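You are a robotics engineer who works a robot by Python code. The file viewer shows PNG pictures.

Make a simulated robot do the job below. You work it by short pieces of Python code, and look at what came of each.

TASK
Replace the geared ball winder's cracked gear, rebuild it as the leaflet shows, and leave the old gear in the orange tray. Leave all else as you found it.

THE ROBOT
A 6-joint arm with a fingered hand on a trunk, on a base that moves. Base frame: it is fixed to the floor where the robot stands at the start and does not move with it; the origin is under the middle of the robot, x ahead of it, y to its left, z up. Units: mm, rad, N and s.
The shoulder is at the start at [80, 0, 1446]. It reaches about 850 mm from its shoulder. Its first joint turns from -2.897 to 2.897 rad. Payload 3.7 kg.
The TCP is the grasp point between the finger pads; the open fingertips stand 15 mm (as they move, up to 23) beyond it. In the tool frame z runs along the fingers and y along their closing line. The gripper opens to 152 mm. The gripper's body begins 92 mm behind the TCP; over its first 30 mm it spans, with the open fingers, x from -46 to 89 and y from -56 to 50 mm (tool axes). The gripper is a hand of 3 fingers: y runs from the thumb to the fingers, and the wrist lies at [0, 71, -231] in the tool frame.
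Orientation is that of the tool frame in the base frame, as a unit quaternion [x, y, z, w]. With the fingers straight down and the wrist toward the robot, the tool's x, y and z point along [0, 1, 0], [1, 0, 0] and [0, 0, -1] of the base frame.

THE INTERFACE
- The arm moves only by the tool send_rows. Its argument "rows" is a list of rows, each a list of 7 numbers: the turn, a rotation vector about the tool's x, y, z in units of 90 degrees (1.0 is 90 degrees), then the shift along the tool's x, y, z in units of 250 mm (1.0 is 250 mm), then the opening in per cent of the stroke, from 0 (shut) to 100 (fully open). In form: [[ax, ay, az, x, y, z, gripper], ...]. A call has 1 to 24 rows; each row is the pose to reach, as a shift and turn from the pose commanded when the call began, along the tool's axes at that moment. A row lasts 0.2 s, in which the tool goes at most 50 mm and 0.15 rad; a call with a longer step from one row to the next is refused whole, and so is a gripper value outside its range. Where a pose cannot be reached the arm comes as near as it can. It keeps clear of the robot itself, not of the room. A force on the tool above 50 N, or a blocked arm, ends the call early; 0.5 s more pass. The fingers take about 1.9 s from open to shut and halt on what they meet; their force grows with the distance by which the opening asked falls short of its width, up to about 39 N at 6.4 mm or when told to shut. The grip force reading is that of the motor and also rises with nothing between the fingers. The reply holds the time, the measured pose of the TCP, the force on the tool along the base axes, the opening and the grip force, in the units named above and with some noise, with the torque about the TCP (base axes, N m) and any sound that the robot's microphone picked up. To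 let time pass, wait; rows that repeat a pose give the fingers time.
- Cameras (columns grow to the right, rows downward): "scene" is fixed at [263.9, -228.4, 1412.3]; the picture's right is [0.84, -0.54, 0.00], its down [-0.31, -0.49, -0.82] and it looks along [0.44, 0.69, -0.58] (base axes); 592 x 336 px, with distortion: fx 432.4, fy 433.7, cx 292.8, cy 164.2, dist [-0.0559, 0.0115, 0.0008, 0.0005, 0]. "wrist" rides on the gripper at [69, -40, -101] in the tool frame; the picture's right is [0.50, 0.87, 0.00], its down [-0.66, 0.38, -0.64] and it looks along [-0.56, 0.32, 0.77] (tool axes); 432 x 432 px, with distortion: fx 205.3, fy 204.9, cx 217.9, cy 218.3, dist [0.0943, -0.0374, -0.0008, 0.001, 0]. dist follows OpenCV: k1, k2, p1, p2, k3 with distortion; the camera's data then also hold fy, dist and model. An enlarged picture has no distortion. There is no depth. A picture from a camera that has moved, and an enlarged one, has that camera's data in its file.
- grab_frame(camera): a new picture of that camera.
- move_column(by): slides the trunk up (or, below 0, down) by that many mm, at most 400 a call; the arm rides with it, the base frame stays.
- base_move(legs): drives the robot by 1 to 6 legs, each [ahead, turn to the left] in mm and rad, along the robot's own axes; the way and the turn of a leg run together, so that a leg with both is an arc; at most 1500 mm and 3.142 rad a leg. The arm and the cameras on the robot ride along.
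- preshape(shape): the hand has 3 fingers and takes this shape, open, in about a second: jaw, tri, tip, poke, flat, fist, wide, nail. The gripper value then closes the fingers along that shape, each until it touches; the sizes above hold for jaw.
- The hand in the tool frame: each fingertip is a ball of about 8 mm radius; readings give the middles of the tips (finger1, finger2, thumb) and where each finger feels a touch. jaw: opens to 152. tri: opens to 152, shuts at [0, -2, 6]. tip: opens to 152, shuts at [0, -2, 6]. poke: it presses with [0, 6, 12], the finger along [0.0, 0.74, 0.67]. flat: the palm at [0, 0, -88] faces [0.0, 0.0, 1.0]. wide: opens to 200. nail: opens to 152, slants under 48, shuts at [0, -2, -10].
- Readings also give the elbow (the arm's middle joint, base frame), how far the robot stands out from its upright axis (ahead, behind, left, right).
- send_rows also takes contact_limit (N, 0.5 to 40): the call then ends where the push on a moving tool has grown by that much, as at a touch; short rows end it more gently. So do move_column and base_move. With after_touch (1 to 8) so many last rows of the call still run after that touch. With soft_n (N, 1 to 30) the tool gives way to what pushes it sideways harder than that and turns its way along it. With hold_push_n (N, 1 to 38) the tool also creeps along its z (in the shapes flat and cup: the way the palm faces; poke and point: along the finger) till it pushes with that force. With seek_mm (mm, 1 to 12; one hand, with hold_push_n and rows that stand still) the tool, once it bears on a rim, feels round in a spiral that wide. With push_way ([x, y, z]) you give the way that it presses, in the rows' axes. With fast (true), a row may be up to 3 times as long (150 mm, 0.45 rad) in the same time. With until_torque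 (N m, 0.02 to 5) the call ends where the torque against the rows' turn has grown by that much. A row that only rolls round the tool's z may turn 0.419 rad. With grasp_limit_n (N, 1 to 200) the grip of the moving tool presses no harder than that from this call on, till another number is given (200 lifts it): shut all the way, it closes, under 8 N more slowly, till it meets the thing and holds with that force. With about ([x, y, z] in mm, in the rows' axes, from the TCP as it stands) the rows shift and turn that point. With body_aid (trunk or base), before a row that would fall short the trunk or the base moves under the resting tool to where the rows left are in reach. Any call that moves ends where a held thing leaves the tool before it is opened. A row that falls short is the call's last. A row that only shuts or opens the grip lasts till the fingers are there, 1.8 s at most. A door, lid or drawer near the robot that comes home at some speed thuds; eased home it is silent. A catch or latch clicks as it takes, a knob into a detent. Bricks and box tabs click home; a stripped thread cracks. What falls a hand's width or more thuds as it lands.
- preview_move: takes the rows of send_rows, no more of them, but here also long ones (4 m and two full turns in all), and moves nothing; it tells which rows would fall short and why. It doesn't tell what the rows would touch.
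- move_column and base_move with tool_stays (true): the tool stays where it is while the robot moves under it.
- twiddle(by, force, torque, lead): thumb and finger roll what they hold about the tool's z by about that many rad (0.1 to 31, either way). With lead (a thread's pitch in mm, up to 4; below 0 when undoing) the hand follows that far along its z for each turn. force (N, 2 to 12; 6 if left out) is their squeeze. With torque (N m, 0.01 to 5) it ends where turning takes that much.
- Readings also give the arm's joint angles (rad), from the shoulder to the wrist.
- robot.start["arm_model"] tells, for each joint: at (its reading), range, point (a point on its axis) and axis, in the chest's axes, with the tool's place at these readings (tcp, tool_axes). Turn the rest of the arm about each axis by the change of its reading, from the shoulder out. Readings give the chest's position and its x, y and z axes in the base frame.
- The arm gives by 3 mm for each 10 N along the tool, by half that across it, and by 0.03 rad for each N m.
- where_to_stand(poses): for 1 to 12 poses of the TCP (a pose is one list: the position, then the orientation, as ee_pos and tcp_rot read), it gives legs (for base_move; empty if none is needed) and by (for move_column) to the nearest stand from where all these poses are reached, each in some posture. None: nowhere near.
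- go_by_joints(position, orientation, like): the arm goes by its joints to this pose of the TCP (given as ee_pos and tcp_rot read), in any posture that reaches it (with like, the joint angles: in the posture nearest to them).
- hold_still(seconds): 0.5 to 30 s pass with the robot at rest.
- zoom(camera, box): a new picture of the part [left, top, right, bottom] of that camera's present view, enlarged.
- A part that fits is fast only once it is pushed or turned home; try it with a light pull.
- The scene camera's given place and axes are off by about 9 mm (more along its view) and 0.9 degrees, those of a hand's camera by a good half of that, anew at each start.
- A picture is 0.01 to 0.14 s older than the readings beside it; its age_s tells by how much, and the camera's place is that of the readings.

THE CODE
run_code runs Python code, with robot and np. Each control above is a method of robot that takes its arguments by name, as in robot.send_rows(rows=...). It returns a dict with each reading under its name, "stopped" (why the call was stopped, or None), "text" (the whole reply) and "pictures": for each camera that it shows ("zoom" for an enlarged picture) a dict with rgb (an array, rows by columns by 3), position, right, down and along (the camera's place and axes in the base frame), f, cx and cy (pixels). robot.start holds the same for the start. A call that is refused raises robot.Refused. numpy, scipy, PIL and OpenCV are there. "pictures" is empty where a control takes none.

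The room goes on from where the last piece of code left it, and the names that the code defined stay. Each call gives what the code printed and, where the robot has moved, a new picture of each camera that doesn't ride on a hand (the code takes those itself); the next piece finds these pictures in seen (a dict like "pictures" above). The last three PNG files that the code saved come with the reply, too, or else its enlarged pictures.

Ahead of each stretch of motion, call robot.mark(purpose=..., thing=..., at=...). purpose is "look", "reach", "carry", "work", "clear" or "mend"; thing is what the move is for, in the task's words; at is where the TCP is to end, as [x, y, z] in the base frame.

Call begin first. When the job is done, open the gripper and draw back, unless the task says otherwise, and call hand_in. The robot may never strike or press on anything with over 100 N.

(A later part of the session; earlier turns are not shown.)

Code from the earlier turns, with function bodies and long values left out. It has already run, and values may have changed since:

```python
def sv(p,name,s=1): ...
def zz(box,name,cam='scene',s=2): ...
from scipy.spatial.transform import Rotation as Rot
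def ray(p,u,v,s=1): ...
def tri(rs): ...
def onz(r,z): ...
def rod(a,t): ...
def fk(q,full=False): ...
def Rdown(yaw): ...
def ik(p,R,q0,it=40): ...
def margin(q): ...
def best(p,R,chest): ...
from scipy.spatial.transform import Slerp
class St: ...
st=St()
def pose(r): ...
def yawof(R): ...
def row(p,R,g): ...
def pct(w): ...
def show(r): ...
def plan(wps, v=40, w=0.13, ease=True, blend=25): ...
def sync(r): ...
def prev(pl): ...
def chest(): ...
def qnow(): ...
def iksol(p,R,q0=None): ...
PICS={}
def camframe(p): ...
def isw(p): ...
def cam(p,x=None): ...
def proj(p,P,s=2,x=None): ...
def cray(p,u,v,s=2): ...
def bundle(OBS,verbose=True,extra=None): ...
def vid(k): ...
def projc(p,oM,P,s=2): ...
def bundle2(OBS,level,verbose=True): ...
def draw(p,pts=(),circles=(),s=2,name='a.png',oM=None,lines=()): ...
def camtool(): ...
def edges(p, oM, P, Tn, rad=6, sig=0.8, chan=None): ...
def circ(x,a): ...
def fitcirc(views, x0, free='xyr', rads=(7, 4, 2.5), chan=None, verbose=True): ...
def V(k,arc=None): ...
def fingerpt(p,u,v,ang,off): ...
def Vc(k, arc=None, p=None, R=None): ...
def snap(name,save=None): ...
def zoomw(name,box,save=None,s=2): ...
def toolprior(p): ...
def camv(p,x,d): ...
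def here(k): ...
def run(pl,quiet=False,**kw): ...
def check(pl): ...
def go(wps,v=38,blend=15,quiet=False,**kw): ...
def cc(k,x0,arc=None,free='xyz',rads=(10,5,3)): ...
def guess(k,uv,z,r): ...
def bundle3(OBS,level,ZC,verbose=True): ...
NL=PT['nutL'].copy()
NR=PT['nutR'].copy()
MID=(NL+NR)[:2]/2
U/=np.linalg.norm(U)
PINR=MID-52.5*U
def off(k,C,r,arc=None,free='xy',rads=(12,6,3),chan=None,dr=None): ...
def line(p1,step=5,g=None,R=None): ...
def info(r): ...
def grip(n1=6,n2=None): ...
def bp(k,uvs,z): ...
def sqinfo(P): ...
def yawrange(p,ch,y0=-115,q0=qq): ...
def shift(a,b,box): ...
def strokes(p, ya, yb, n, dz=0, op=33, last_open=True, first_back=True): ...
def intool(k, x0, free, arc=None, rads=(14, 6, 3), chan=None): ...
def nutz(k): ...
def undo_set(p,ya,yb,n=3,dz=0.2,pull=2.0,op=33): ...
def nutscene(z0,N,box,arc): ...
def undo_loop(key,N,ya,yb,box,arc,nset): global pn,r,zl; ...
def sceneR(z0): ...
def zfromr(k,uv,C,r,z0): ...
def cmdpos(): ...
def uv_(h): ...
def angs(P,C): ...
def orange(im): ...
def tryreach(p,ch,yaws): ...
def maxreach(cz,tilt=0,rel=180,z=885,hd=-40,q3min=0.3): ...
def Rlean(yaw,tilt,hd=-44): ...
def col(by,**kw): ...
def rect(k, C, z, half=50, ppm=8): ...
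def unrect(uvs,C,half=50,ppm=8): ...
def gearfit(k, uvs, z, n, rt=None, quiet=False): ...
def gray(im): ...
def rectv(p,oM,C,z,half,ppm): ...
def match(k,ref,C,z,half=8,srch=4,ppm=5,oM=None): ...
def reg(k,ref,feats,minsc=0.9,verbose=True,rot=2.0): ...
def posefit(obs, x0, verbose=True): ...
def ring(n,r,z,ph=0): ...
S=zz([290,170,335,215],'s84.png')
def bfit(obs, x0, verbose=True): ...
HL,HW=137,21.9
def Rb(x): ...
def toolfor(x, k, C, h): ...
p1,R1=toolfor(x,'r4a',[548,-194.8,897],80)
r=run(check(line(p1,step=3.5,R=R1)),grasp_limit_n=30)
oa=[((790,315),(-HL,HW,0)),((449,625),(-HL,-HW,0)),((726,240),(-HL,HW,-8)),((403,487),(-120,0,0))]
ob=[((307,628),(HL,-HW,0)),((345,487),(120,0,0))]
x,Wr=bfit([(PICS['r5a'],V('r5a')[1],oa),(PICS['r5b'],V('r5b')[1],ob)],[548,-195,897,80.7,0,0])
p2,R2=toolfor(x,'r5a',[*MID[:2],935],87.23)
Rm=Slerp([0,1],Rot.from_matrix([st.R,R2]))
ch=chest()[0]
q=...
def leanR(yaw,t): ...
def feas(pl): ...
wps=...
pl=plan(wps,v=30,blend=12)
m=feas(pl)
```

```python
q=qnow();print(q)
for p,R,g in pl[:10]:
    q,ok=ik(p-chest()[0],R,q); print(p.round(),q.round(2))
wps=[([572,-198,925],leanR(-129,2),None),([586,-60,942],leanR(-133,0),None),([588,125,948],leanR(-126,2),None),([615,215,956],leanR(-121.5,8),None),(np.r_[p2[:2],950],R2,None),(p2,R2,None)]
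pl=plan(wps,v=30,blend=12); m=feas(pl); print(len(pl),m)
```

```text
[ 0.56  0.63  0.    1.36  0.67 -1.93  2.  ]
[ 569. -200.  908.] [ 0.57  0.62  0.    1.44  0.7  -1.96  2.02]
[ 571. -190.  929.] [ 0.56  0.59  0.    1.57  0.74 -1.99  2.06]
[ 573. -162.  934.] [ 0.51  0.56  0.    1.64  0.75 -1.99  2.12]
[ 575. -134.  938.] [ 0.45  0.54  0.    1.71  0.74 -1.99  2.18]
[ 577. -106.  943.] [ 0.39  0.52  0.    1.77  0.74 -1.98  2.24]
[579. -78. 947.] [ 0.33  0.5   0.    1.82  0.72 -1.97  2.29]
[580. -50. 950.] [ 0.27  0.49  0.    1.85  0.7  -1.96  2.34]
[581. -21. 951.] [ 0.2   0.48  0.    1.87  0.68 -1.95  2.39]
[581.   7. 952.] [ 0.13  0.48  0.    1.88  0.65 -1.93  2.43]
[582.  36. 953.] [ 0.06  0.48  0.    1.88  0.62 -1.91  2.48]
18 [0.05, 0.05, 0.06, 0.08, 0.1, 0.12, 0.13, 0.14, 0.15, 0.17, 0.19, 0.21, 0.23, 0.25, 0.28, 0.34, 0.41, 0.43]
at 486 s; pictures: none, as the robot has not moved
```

```python
r=run(check(pl)); info(r)
zoomw('r6a',[332,170,432,270],'r6a.png'); zoomw('r6b',[0,170,100,270],'r6b.png'); snap('r6'); print(here('r6')[0])
S=zz([270,150,390,270],'s85.png'); PICS['S37']=S
```

```text
t 489.7 p [654.  221.5 931. ] yaw -121.3 tilt [-9.32 -0.21] F [-0.9, 0.4, -1.8] T [0.01, -0.03, 0.01] w 46.0 gf 29.9 stop: None
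tips [[8.7, 4.9, -2.4], [-40.9, 24.4, 7.2], [-0.8, -12.1, -2.4]] touch [[4.5, 6.3, -0.8], [-37.4, 22.4, 5.4], [-5.2, -9.1, -0.8]] meanF None 
[654.18 221.97 931.17]
at 490 s; pictures: scene, r6a.png, r6b.png, s85.png
```

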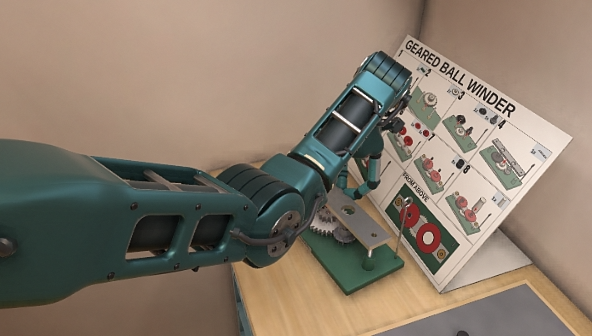

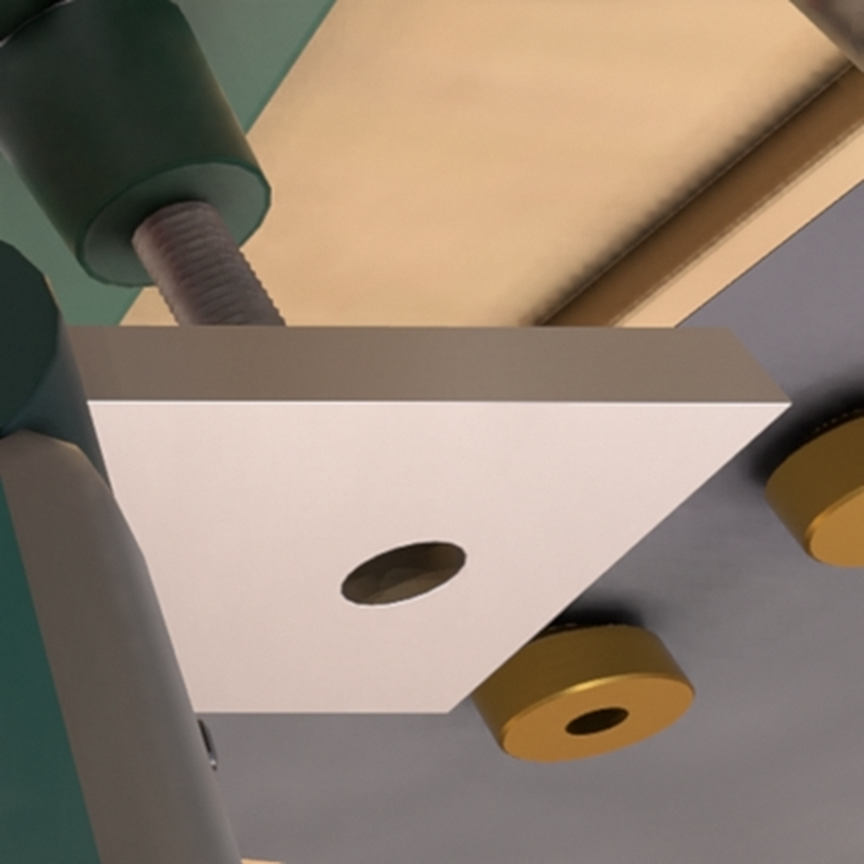

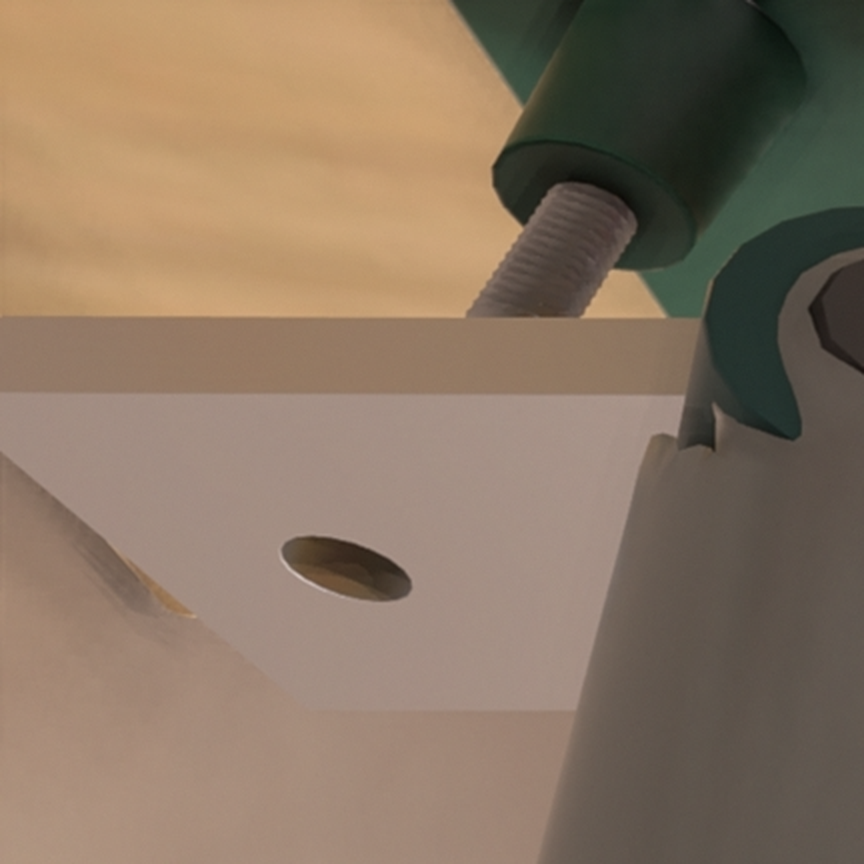

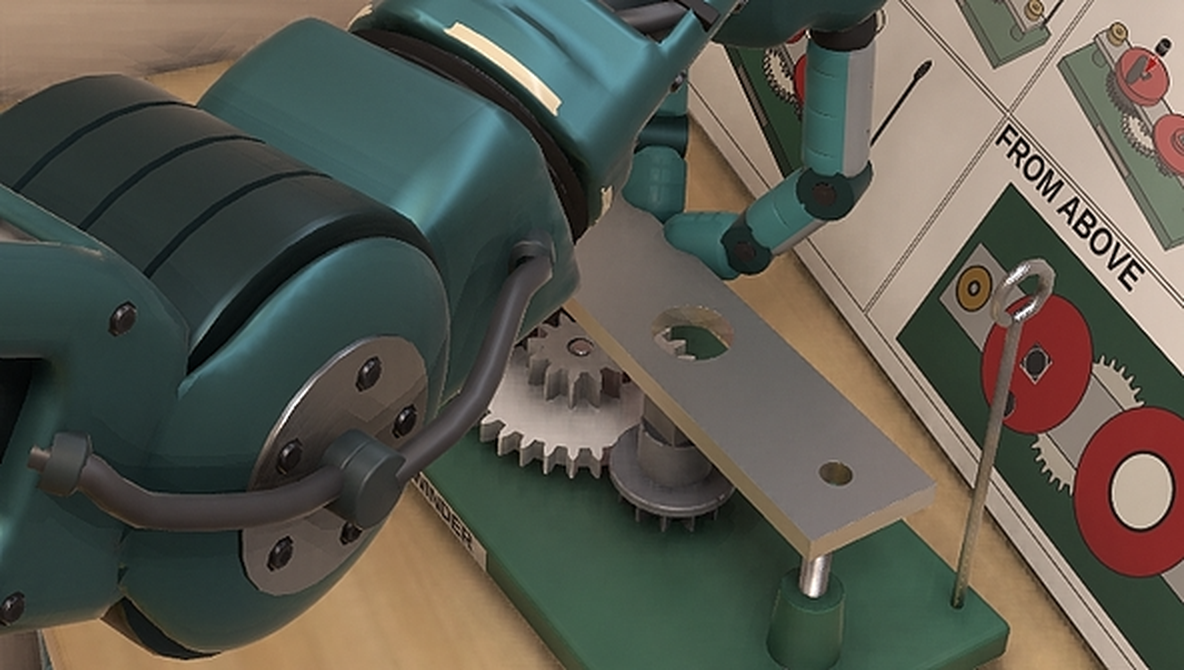

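```python
def posts(ka,kb,arcR,arcL,z=889,dr=False):
    a=fitcirc([V(ka,arcR)],[*NR[:2],z,10.5],'xyr',rads=(14,7,3),verbose=False); b=fitcirc([V(kb,arcL)],[*NL[:2],z,10.5],'xyr',rads=(14,7,3),verbose=False)
    if dr: draw(PICS[ka],circles=[(a[:3],a[3])],oM=V(ka)[1],name='a.png'); draw(PICS[kb],circles=[(b[:3],b[3])],oM=V(kb)[1],name='b.png')
    print('posts',a,b,'span',np.linalg.norm(a[:2]-b[:2]).round(2),'mid',((a+b)/2)[:2],'hd',np.degrees(np.arctan2(*(b-a)[1::-1])).round(2)); return a,b
a,b=posts('r6a','r6b',[(-110,150)],[(-150,110)],dr=True)
oa=[((792,404),(-HL,HW,0)),((449,713),(-HL,-HW,0)),((728,328),(-HL,HW,-8)),((404,573),(-120,0,0))]
ob=[((309,710),(HL,-HW,0)),((346,569),(120,0,0))]
x,Wr=bfit([(PICS['r6a'],V('r6a')[1],oa),(PICS['r6b'],V('r6b')[1],ob)],[631,228,934,87,0,0])
print(Wr([(120,0,-8),(-120,0,-8)]),np.linalg.norm(NL[:2]-NR[:2]))
os=[((836,473),(-120,0,0)),((935,485),(-HL,HW,0)),((812,546),(-HL,-HW,0)),((693,333),(-52.5,0,0))]
print(proj(PICS['S37'],Wr([m for _,m in os])),[u for u,_ in os])
```

```text
posts [624.07 108.82 889.    10.79] [636.66 347.99 889.     8.91] span 239.5 mid [630.36 228.41] hd 86.99
bridge [632.76 227.71 934.65  87.57  -0.1   -0.13] rms 0.93
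[[637.84 347.58 926.37]
 [627.64 107.8  926.92]] 240.25633588384773
[[838.51 472.69]
 [939.86 482.49]
 [814.41 540.96]
 [694.75 331.98]] [(836, 473), (935, 485), (812, 546), (693, 333)]
at 490 s; pictures: a.png, b.png
```

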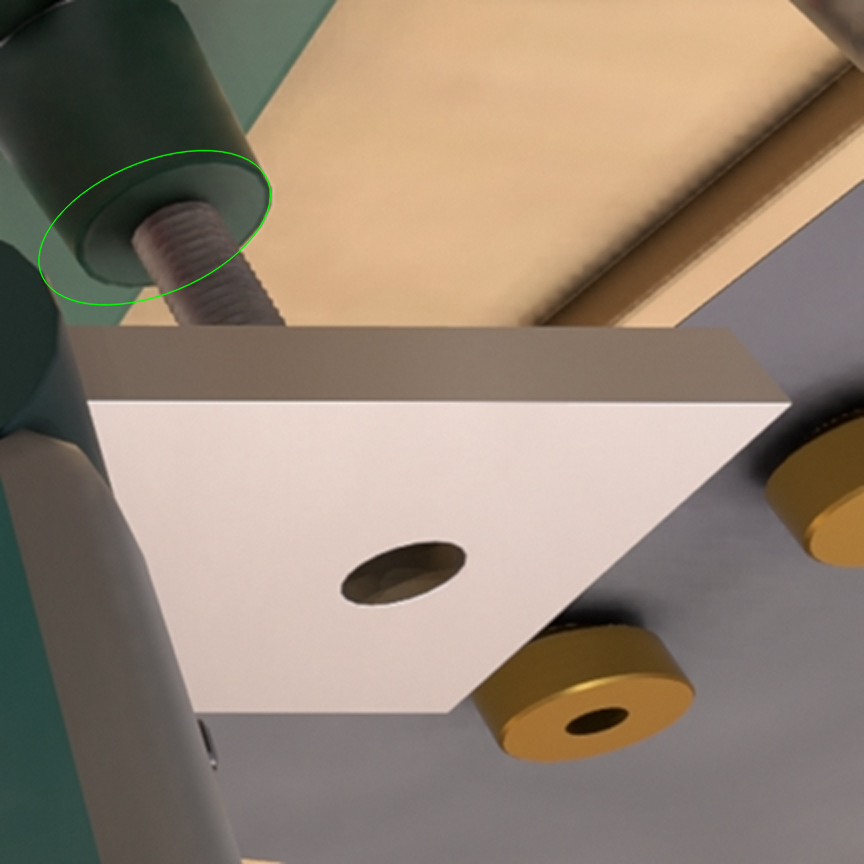

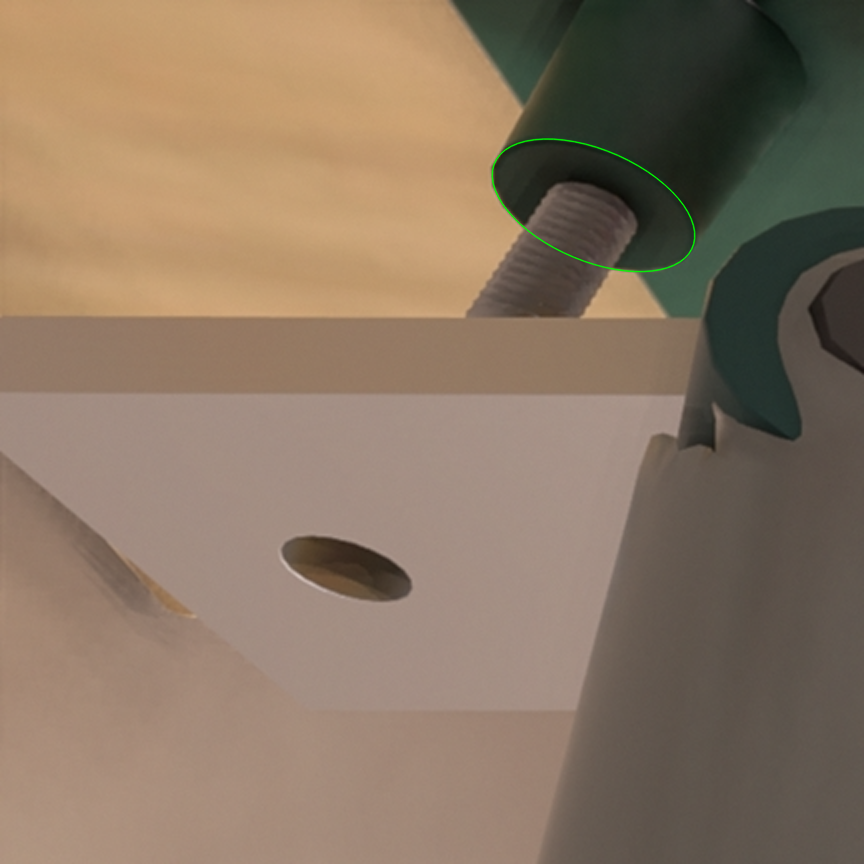

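```python
def posts(ka,kb,arcR,arcL,z=889,dr=False,r=8.9):
    a=fitcirc([V(ka,arcR)],[*NR[:2],z,r],'xy',rads=(12,7,3),verbose=False); b=fitcirc([V(kb,arcL)],[*NL[:2],z,r],'xy',rads=(12,7,3),verbose=False)
    if dr: draw(PICS[ka],circles=[(a[:3],a[3])],oM=V(ka)[1],name='a.png')
    print('posts',a,b,'span',np.linalg.norm(a[:2]-b[:2]).round(2),'mid',((a+b)/2)[:2],'hd',np.degrees(np.arctan2(*(b-a)[1::-1])).round(2))
    o=V(ka)[1][0]; k=240/np.linalg.norm(a[:2]-b[:2]); a=o+(a[:3]-o)*k; b=o+(b[:3]-o)*k
    print('scaled',a,b,'mid',(a+b)/2); return a,b
a,b=posts('r6a','r6b',[(-130,150)],[(-150,110)],dr=True)
```

```text
posts [624.28 106.73 889.     8.9 ] [636.66 348.   889.     8.9 ] span 241.58 mid [630.47 227.37] hd 87.06
scaled [625.14 107.47 889.89] [637.45 347.16 889.89] mid [631.29 227.31 889.89]
at 490 s; pictures: a.png
```

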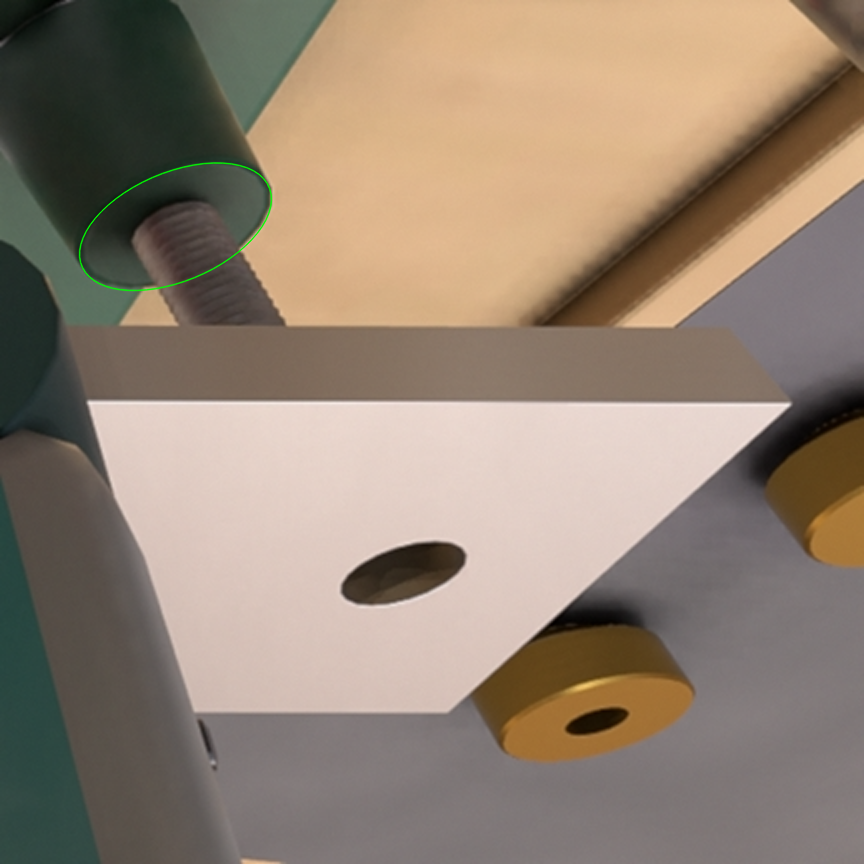

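```python
p3,R3=toolfor(x,'r6a',[631.3,227.3,920.6],87.06); print(p3,st.p)
pl=line(p3,step=4,R=R3)
r=run(check(pl),contact_limit=4); info(r)
zoomw('r7a',[332,170,432,270],'r7a.png'); zoomw('r7b',[0,170,100,270],'r7b.png'); snap('r7'); print(here('r7')[0])
S=zz([325,200,395,270],'s86.png'); PICS['S38']=S
```

```text
[651.01 221.81 918.33] [652.51 222.4  932.35]
t 491.0 p [652.3 222.9 916.6] yaw -122.0 tilt [-9.37  0.1 ] F [0.6, 0.4, -2.6] T [0.0, -0.04, 0.01] w 46.0 gf 30.1 stop: None
tips [[8.7, 4.9, -2.4], [-40.9, 24.4, 7.2], [-0.8, -12.1, -2.4]] touch [[5.2, 7.6, -1.5], [-37.3, 22.0, 6.0], [-5.3, -9.4, -2.0]] meanF None 
[651.47 222.37 916.9 ]
at 491 s; pictures: scene, r7a.png, r7b.png, s86.png
```

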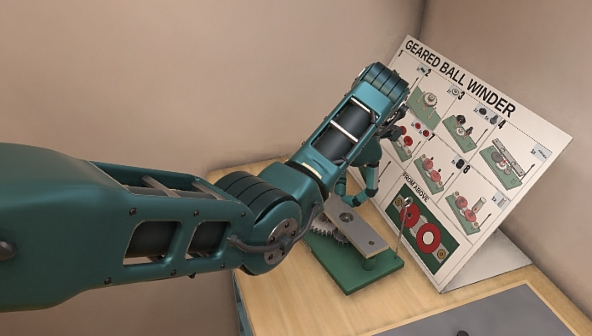

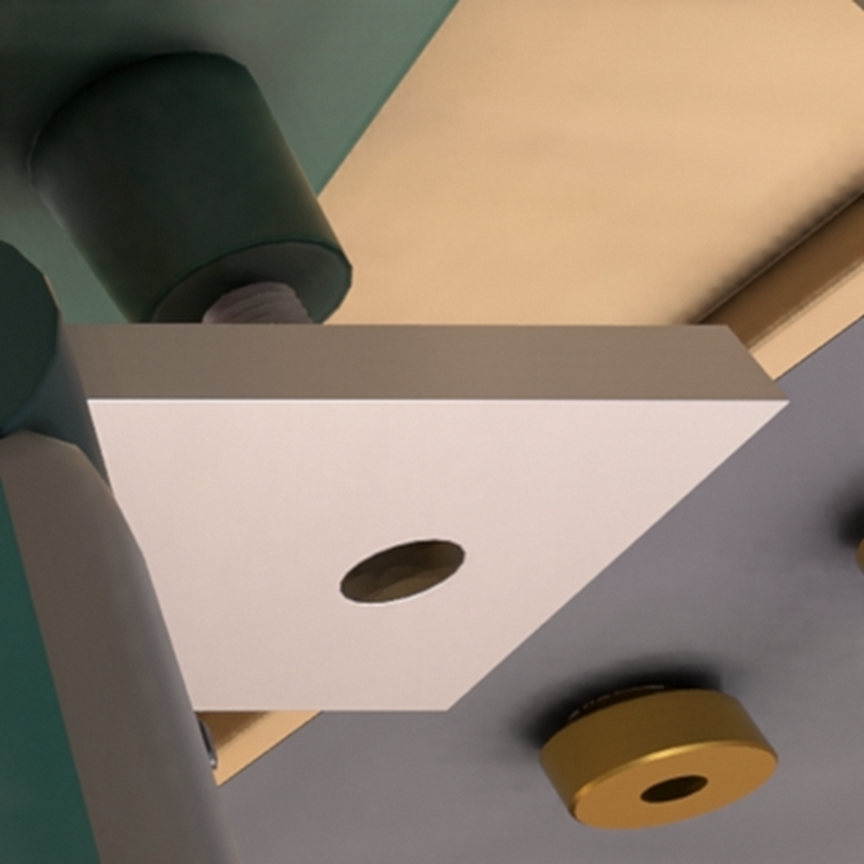

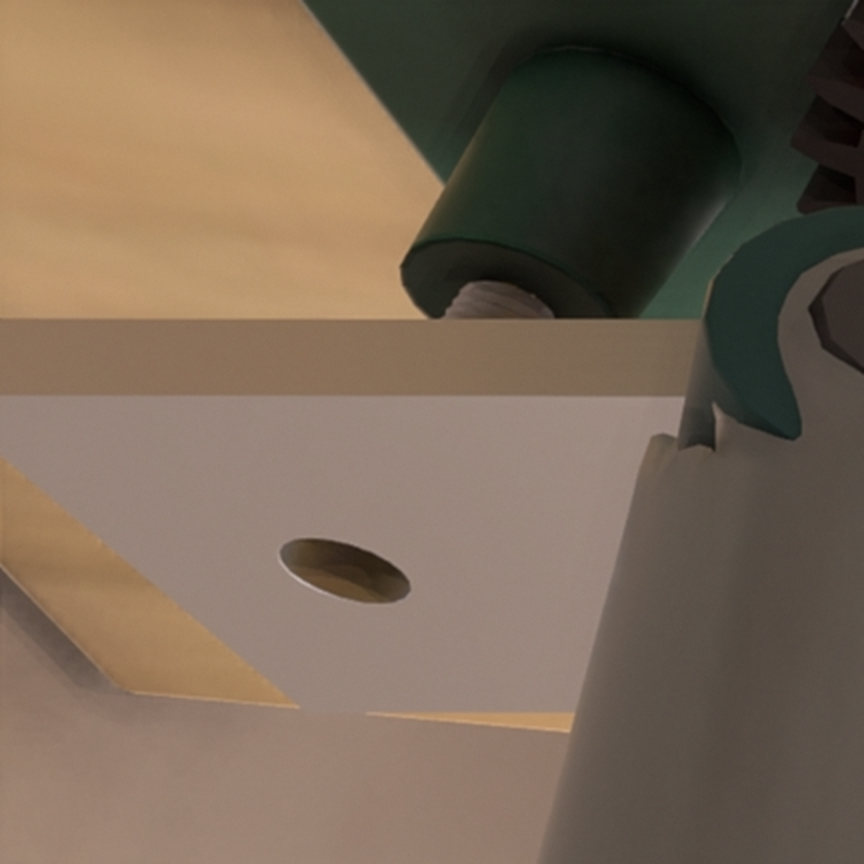

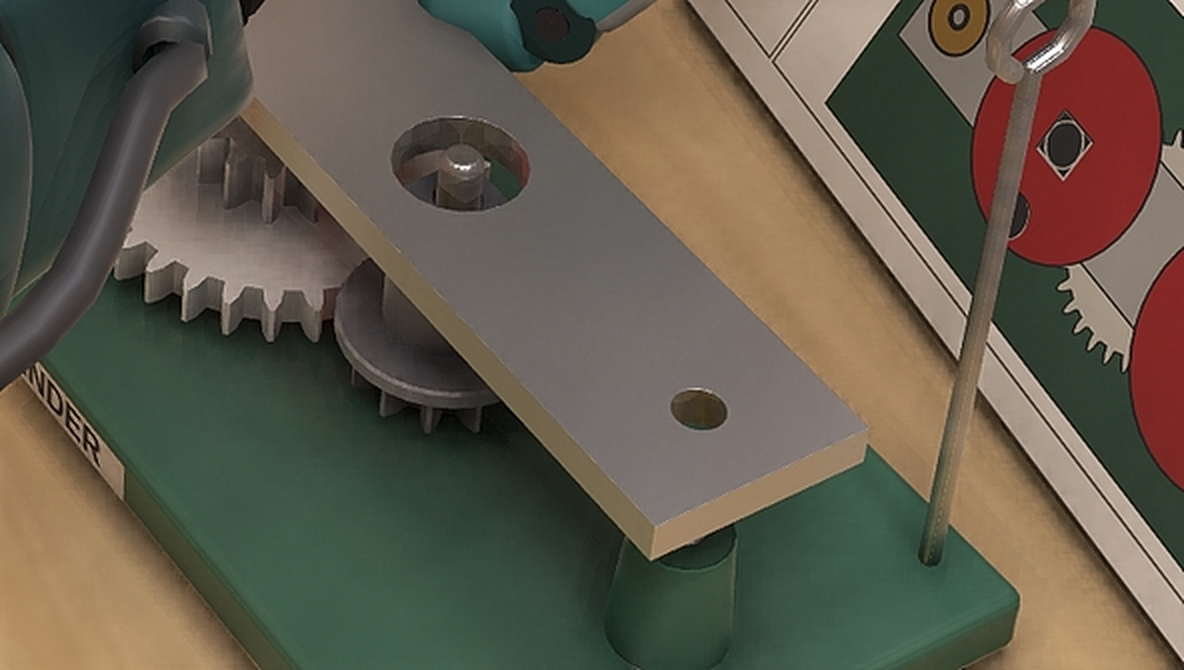

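```python
a,b=posts('r7a','r7b',[(-120,70)],[(-70,120)],dr=True)
oa=[((790,401),(-HL,HW,0)),((448,710),(-HL,-HW,0)),((726,325),(-HL,HW,-8)),((403,571),(-120,0,0))]
ob=[((307,712),(HL,-HW,0)),((344,571),(120,0,0))]
x,Wr=bfit([(PICS['r7a'],V('r7a')[1],oa),(PICS['r7b'],V('r7b')[1],ob)],[631,228,920,87,0,0])
print(Wr([(120,0,-8),(-120,0,-8)]))
for z in (919,920,921): print(z,fitcirc([V('S38')],[*NR[:2],z,4.6],'xy',verbose=False,rads=(10,5,3))[:2]-NR[:2],fitcirc([V('S38')],[*PINR[:2],z,12.2],'xy',verbose=False,rads=(10,5,3))[:2]-PINR[:2])
```

```text
posts [623.14 107.88 889.     8.9 ] [636.1 350.  889.    8.9] span 242.47 mid [629.62 228.94] hd 86.94
scaled [624.47 109.   890.24] [637.3  348.66 890.24] mid [630.89 228.83 890.24]
bridge [630.16 228.38 920.38  86.86  -0.07   0.06] rms 0.91
[[636.73 348.21 912.5 ]
 [623.57 108.57 912.25]]
919 [-0.92 -0.4 ] [-0.54 -0.29]
920 [-1.64 -1.07] [-1.27 -1.09]
921 [-2.37 -1.75] [-1.98 -1.89]
at 491 s; pictures: a.png
```

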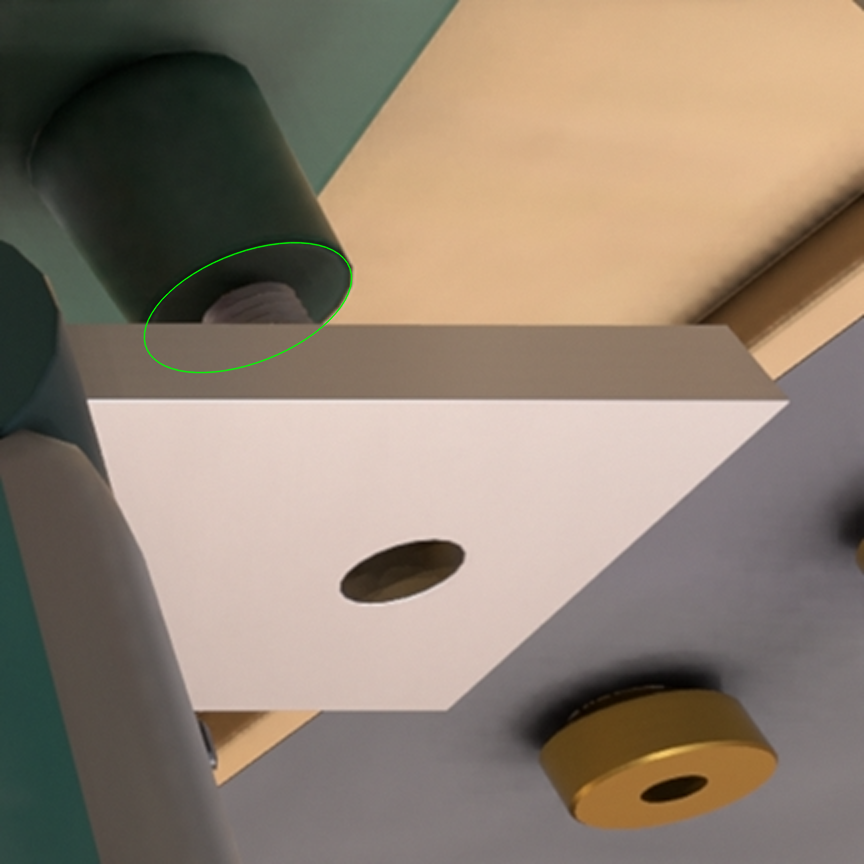

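```python
xy=st.p[:2]+[0.7,0.4]; z0=st.p[2]
pl=[(np.r_[xy,z0-d],st.R,0) for d in (1,2.5,4,6,8.5,11,13.5,16,18.5,21,23,24.5)]
r=run(pl,contact_limit=4); info(r); print(st.p)
zoomw('r8a',[332,170,432,270],'r8a.png'); zoomw('r8b',[0,170,100,270],'r8b.png'); snap('r8'); print(here('r8')[0])
S=zz([325,200,395,270],'s87.png'); PICS['S39']=S
```

```text
t 493.7 p [652.7 223.8 898.3] yaw -121.7 tilt [-9.4  -0.04] F [0.2, -0.4, -2.2] T [-0.04, -0.06, 0.01] w 46.2 gf 30.1 stop: stopped in row 11: the force on the tool changed by as much as was asked; the commanded pose now lies on the row's line, as far along as the tool got
tips [[8.7, 4.9, -2.4], [-40.9, 24.4, 7.2], [-0.8, -12.1, -2.4]] touch [[3.8, 7.7, -1.2], [-37.1, 21.9, 5.6], [-5.0, -8.5, -2.3]] meanF None 
[651.71 222.21 898.3 ]
[653.13 222.55 898.23]
at 494 s; pictures: scene, r8a.png, r8b.png, s87.png
```

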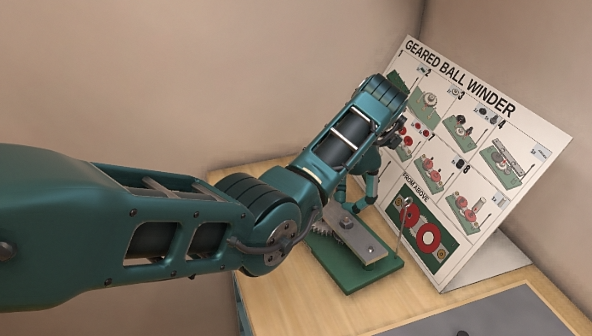

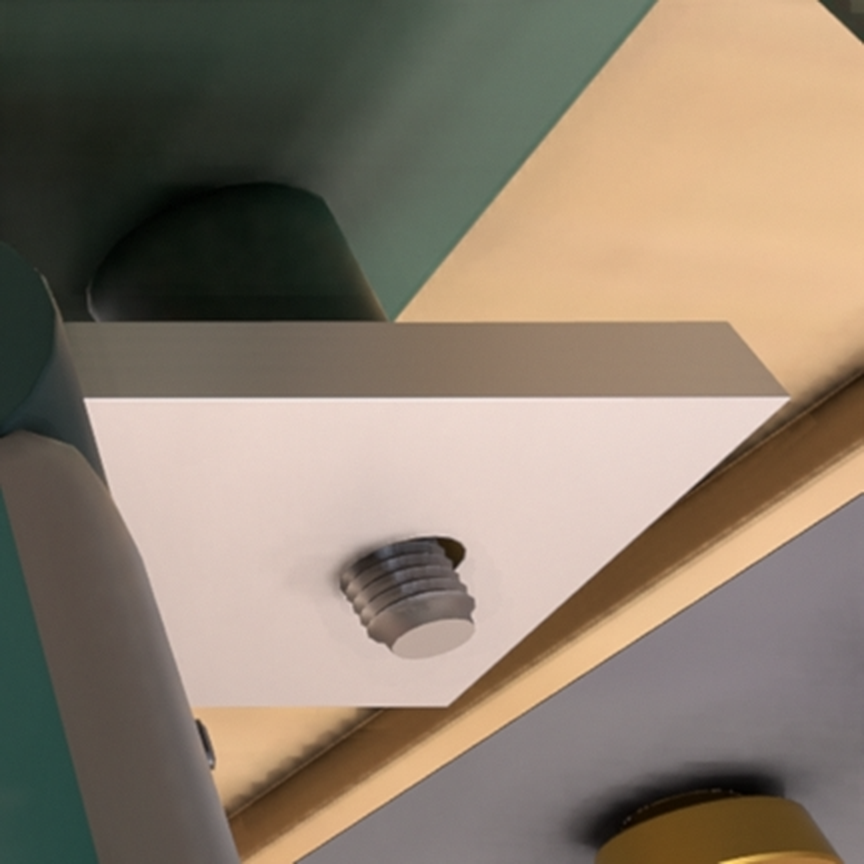

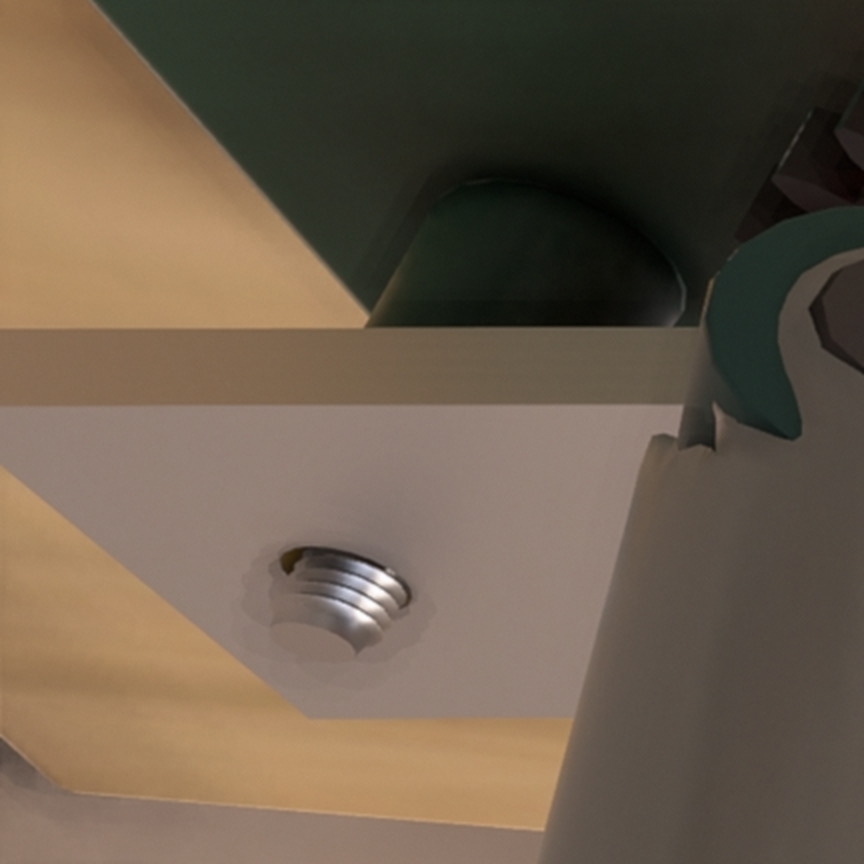

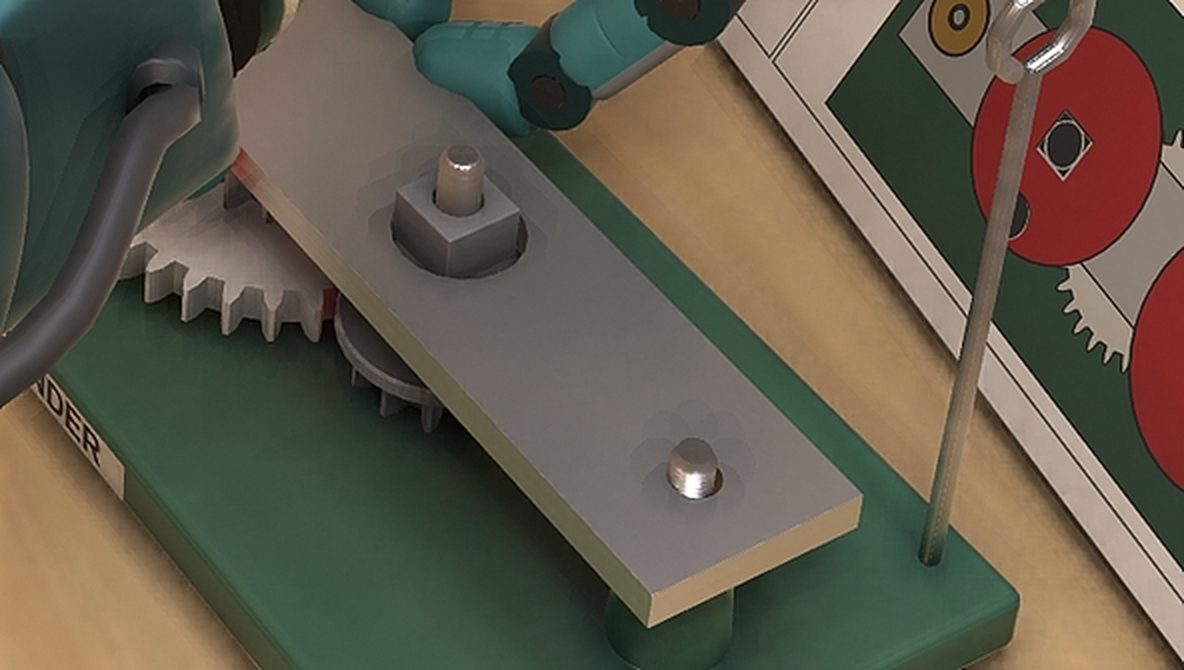

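```python
oa=[((790,398),(-HL,HW,0)),((448,707),(-HL,-HW,0)),((727,322),(-HL,HW,-8)),((403,568),(-120,0,0))]
ob=[((309,718),(HL,-HW,0)),((346,579),(120,0,0))]
x,Wr=bfit([(PICS['r8a'],V('r8a')[1],oa),(PICS['r8b'],V('r8b')[1],ob)],[631,228,900,87,0,0])
print(Wr([(120,0,0),(-120,0,0)]))
for z in (897,899,901): print(z,bp('S39',[(862,495),(651,594)],z).mean(0)[:2]-(MID[:2]-137*U[:2]))
print([(k,PICS[k]['f'].__round__(),) for k in PICS if k.startswith('S')][-30:])
zoomw('r8c',[90,170,200,280],'r8c.png'); zoomw('r8d',[235,170,345,280],'r8d.png'); sv(PICS['r8'],'a.png',2)
```

```text
bridge [631.62 228.5  901.84  87.26   0.13   0.14] rms 0.86
[[637.37 348.36 902.13]
 [625.88 108.64 901.54]]
897 [4.1  2.82]
899 [2.69 1.58]
901 [1.28 0.33]
[('S11', 2903), ('S12', 2903), ('S13', 2903), ('Sx', 2868), ('S14', 2903), ('S15', 1255), ('S16', 3223), ('S17', 2765), ('S18', 1798), ('S19', 1606), ('S20', 2779), ('S21', 3608), ('S22', 1445), ('S23', 1804), ('S24', 2411), ('S25', 2411), ('S26', 2893), ('S27', 2414), ('S28', 2898), ('S29', 2898), ('S30', 2069), ('S31', 2893), ('S32', 2888), ('S33', 2888), ('S34', 1445), ('S35', 3608), ('S36', 3223), ('S37', 1204), ('S38', 2059), ('S39', 2059)]
at 494 s; pictures: r8c.png, r8d.png, a.png
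```

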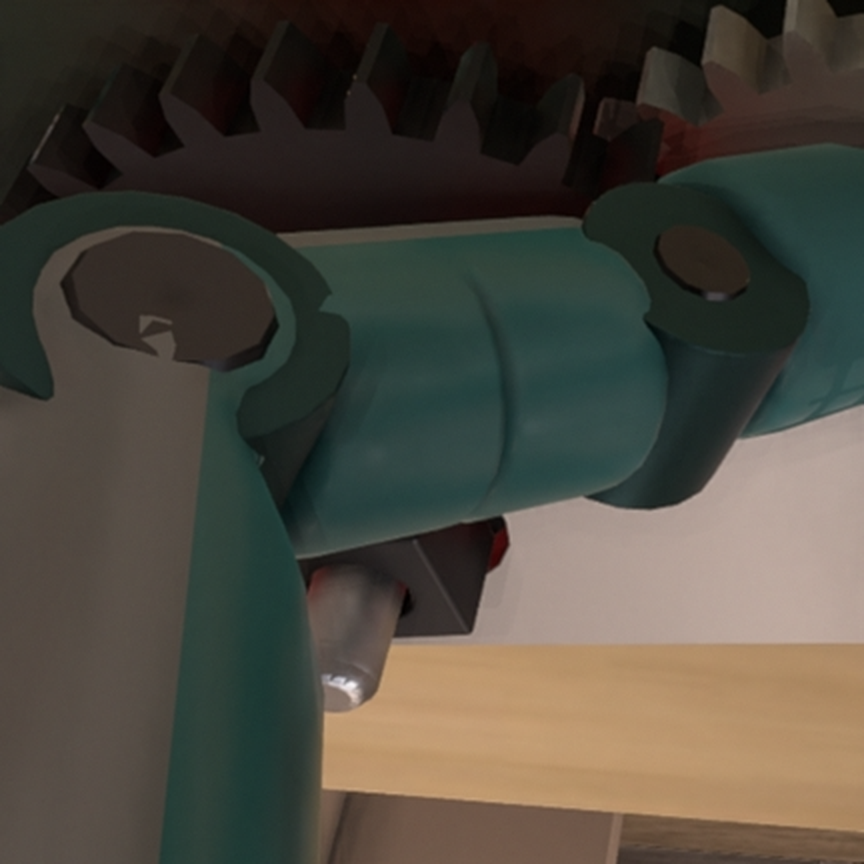

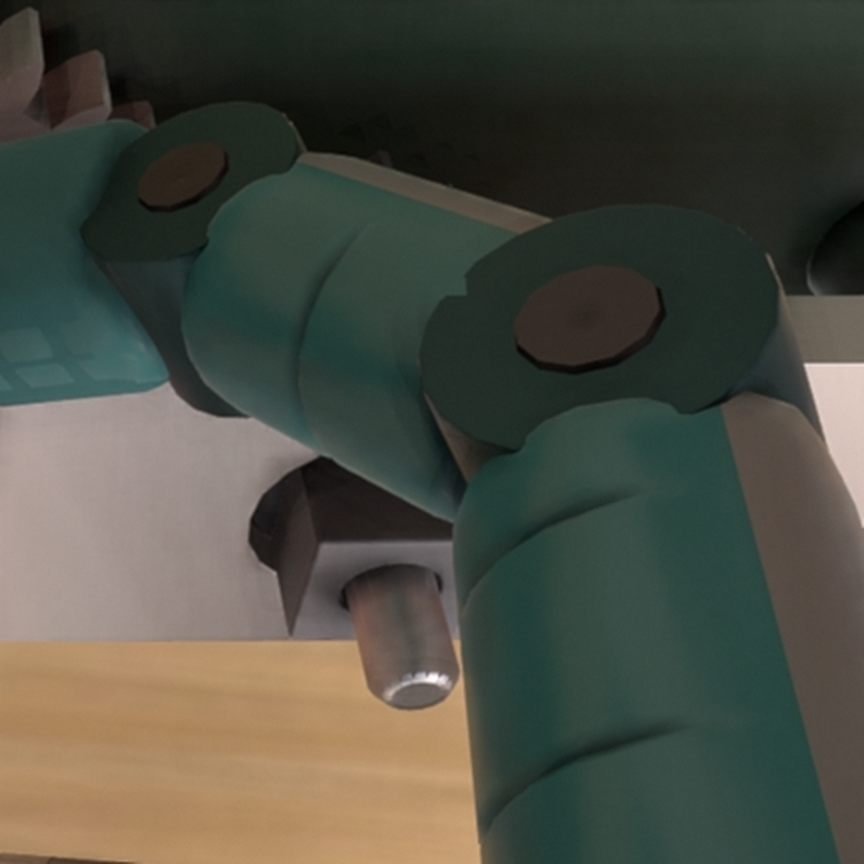

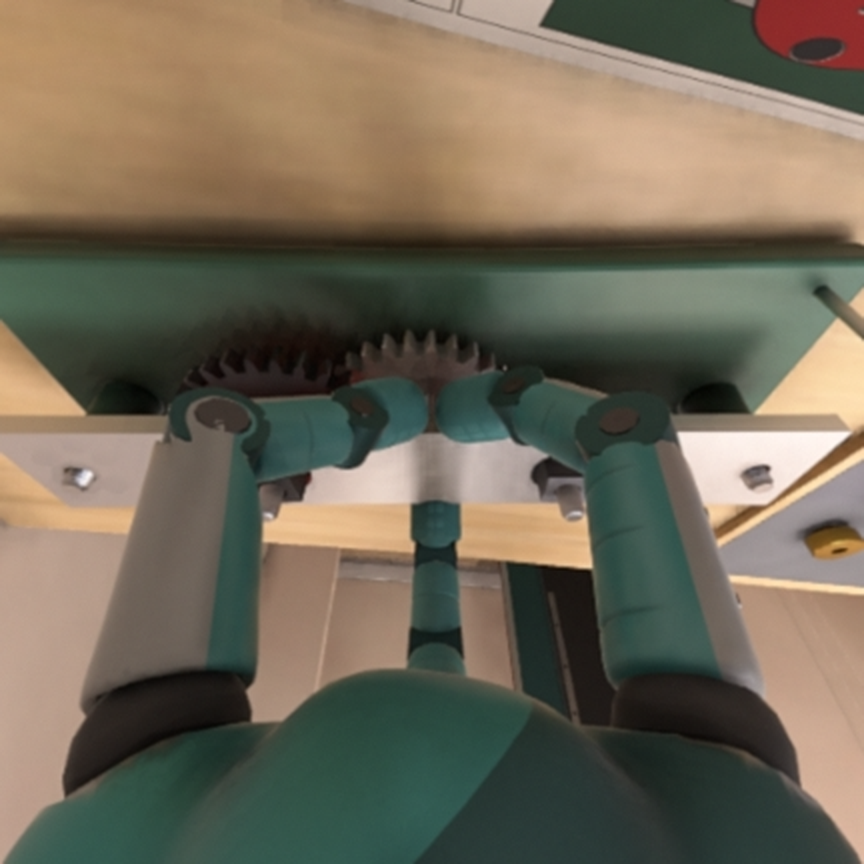

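```python
xy=st.p[:2]+[-0.5,0.1]; z0=st.p[2]
pl=[(np.r_[xy,z0-d],st.R,0) for d in (1,2.2,3.4,4.6,5.8,7)]
r=run(pl,contact_limit=7); info(r); print(st.p)
zoomw('r9a',[332,170,432,270],'r9a.png'); zoomw('r9b',[0,170,100,270],'r9b.png'); snap('r9'); print(here('r9')[0])
S=zz([325,200,395,270],'s88.png'); PICS['S40']=S
```

```text
t 495.1 p [653.2 221.7 894.8] yaw -121.7 tilt [-9.26  0.04] F [0.7, 0.3, 1.4] T [-0.01, 0.05, 0.01] w 46.2 gf 29.9 stop: None
tips [[8.2, 5.0, -1.7], [-40.9, 24.4, 7.2], [-0.8, -12.1, -2.4]] touch [[4.1, 7.1, -1.7], [-36.6, 21.7, 5.7], [-4.7, -9.3, -2.5]] meanF None 
[651.21 222.31 891.3 ]
[652.6  221.75 894.16]
at 495 s; pictures: scene, r9a.png, r9b.png, s88.png
```

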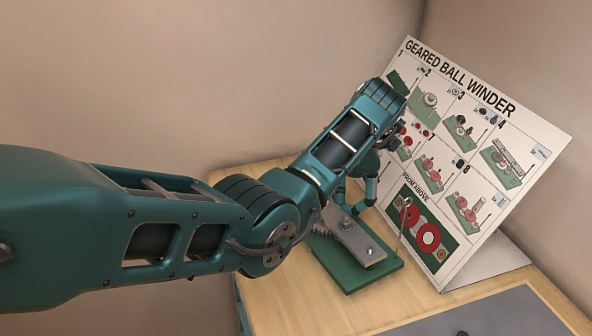

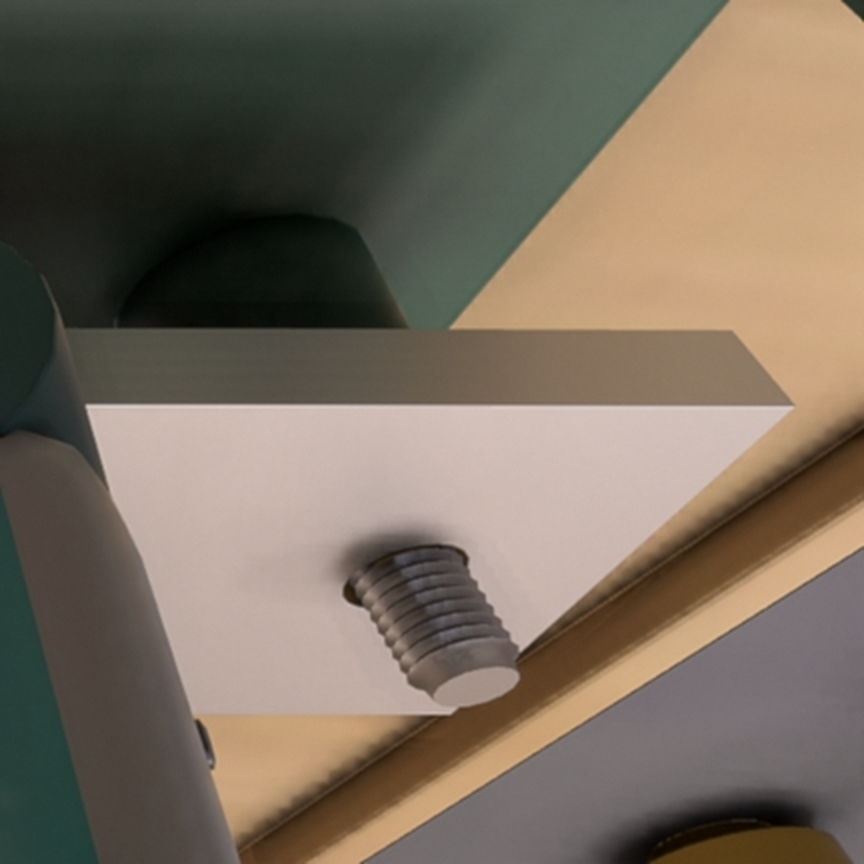

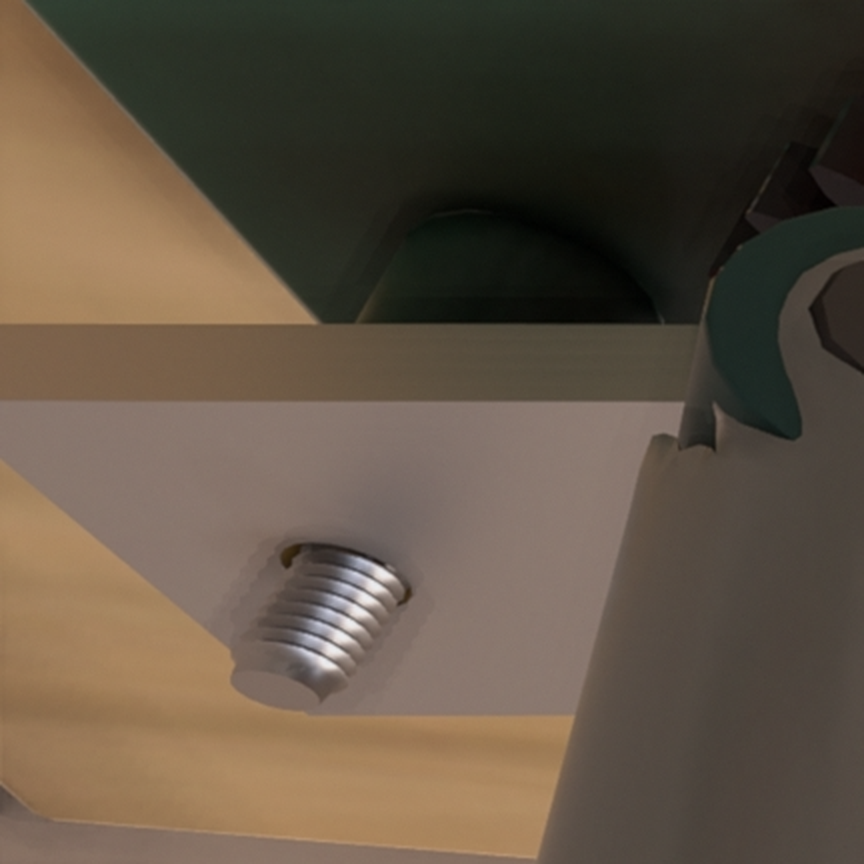

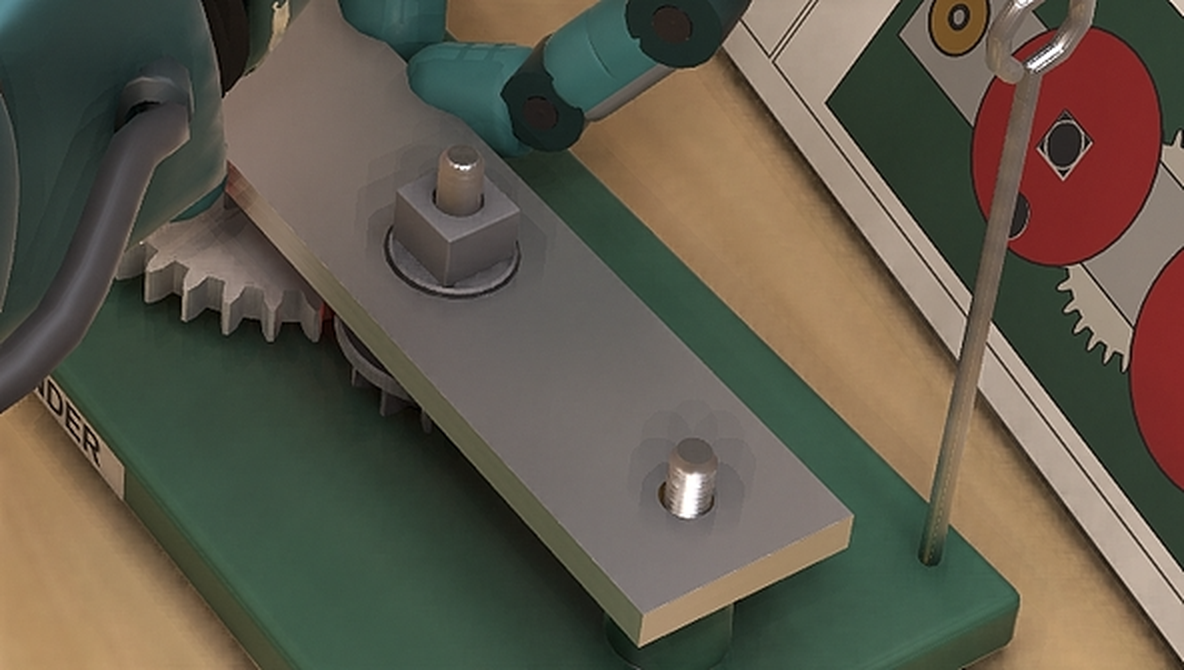

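```python
for z in (896,897,898): print(z,bp('S40',[(852,515),(642,616)],z).mean(0)[:2]-(MID[:2]-137*U[:2]))
robot.mark(purpose='clear',thing='bridge',at=[645,218,945])
p=st.p+[0,0,2.5]
r=run([(p,st.R,0),(p,st.R,pct(14))],grasp_limit_n=4,quiet=True); info(r)
p=p+[0,0,3.5]
r=run([(p,st.R,pct(30)),(p,st.R,pct(90))],quiet=True); info(r)
snap('r10','r10.png');
```

```text
896 [0.42 0.82]
897 [-0.28  0.21]
898 [-0.98 -0.41]
tips [[16.1, 9.0, 2.1], [-40.2, 23.0, 6.8], [-0.2, -23.6, 2.6]] touch [[10.9, 11.9, 2.5], [-34.0, 20.4, 6.2], [-7.1, -20.3, 4.2]] meanF None 
tips [[46.4, 27.5, 5.9], [-46.4, 27.3, 5.7], [0.3, -53.7, 6.5]] touch None meanF None
at 497 s; pictures: scene, r10.png
```

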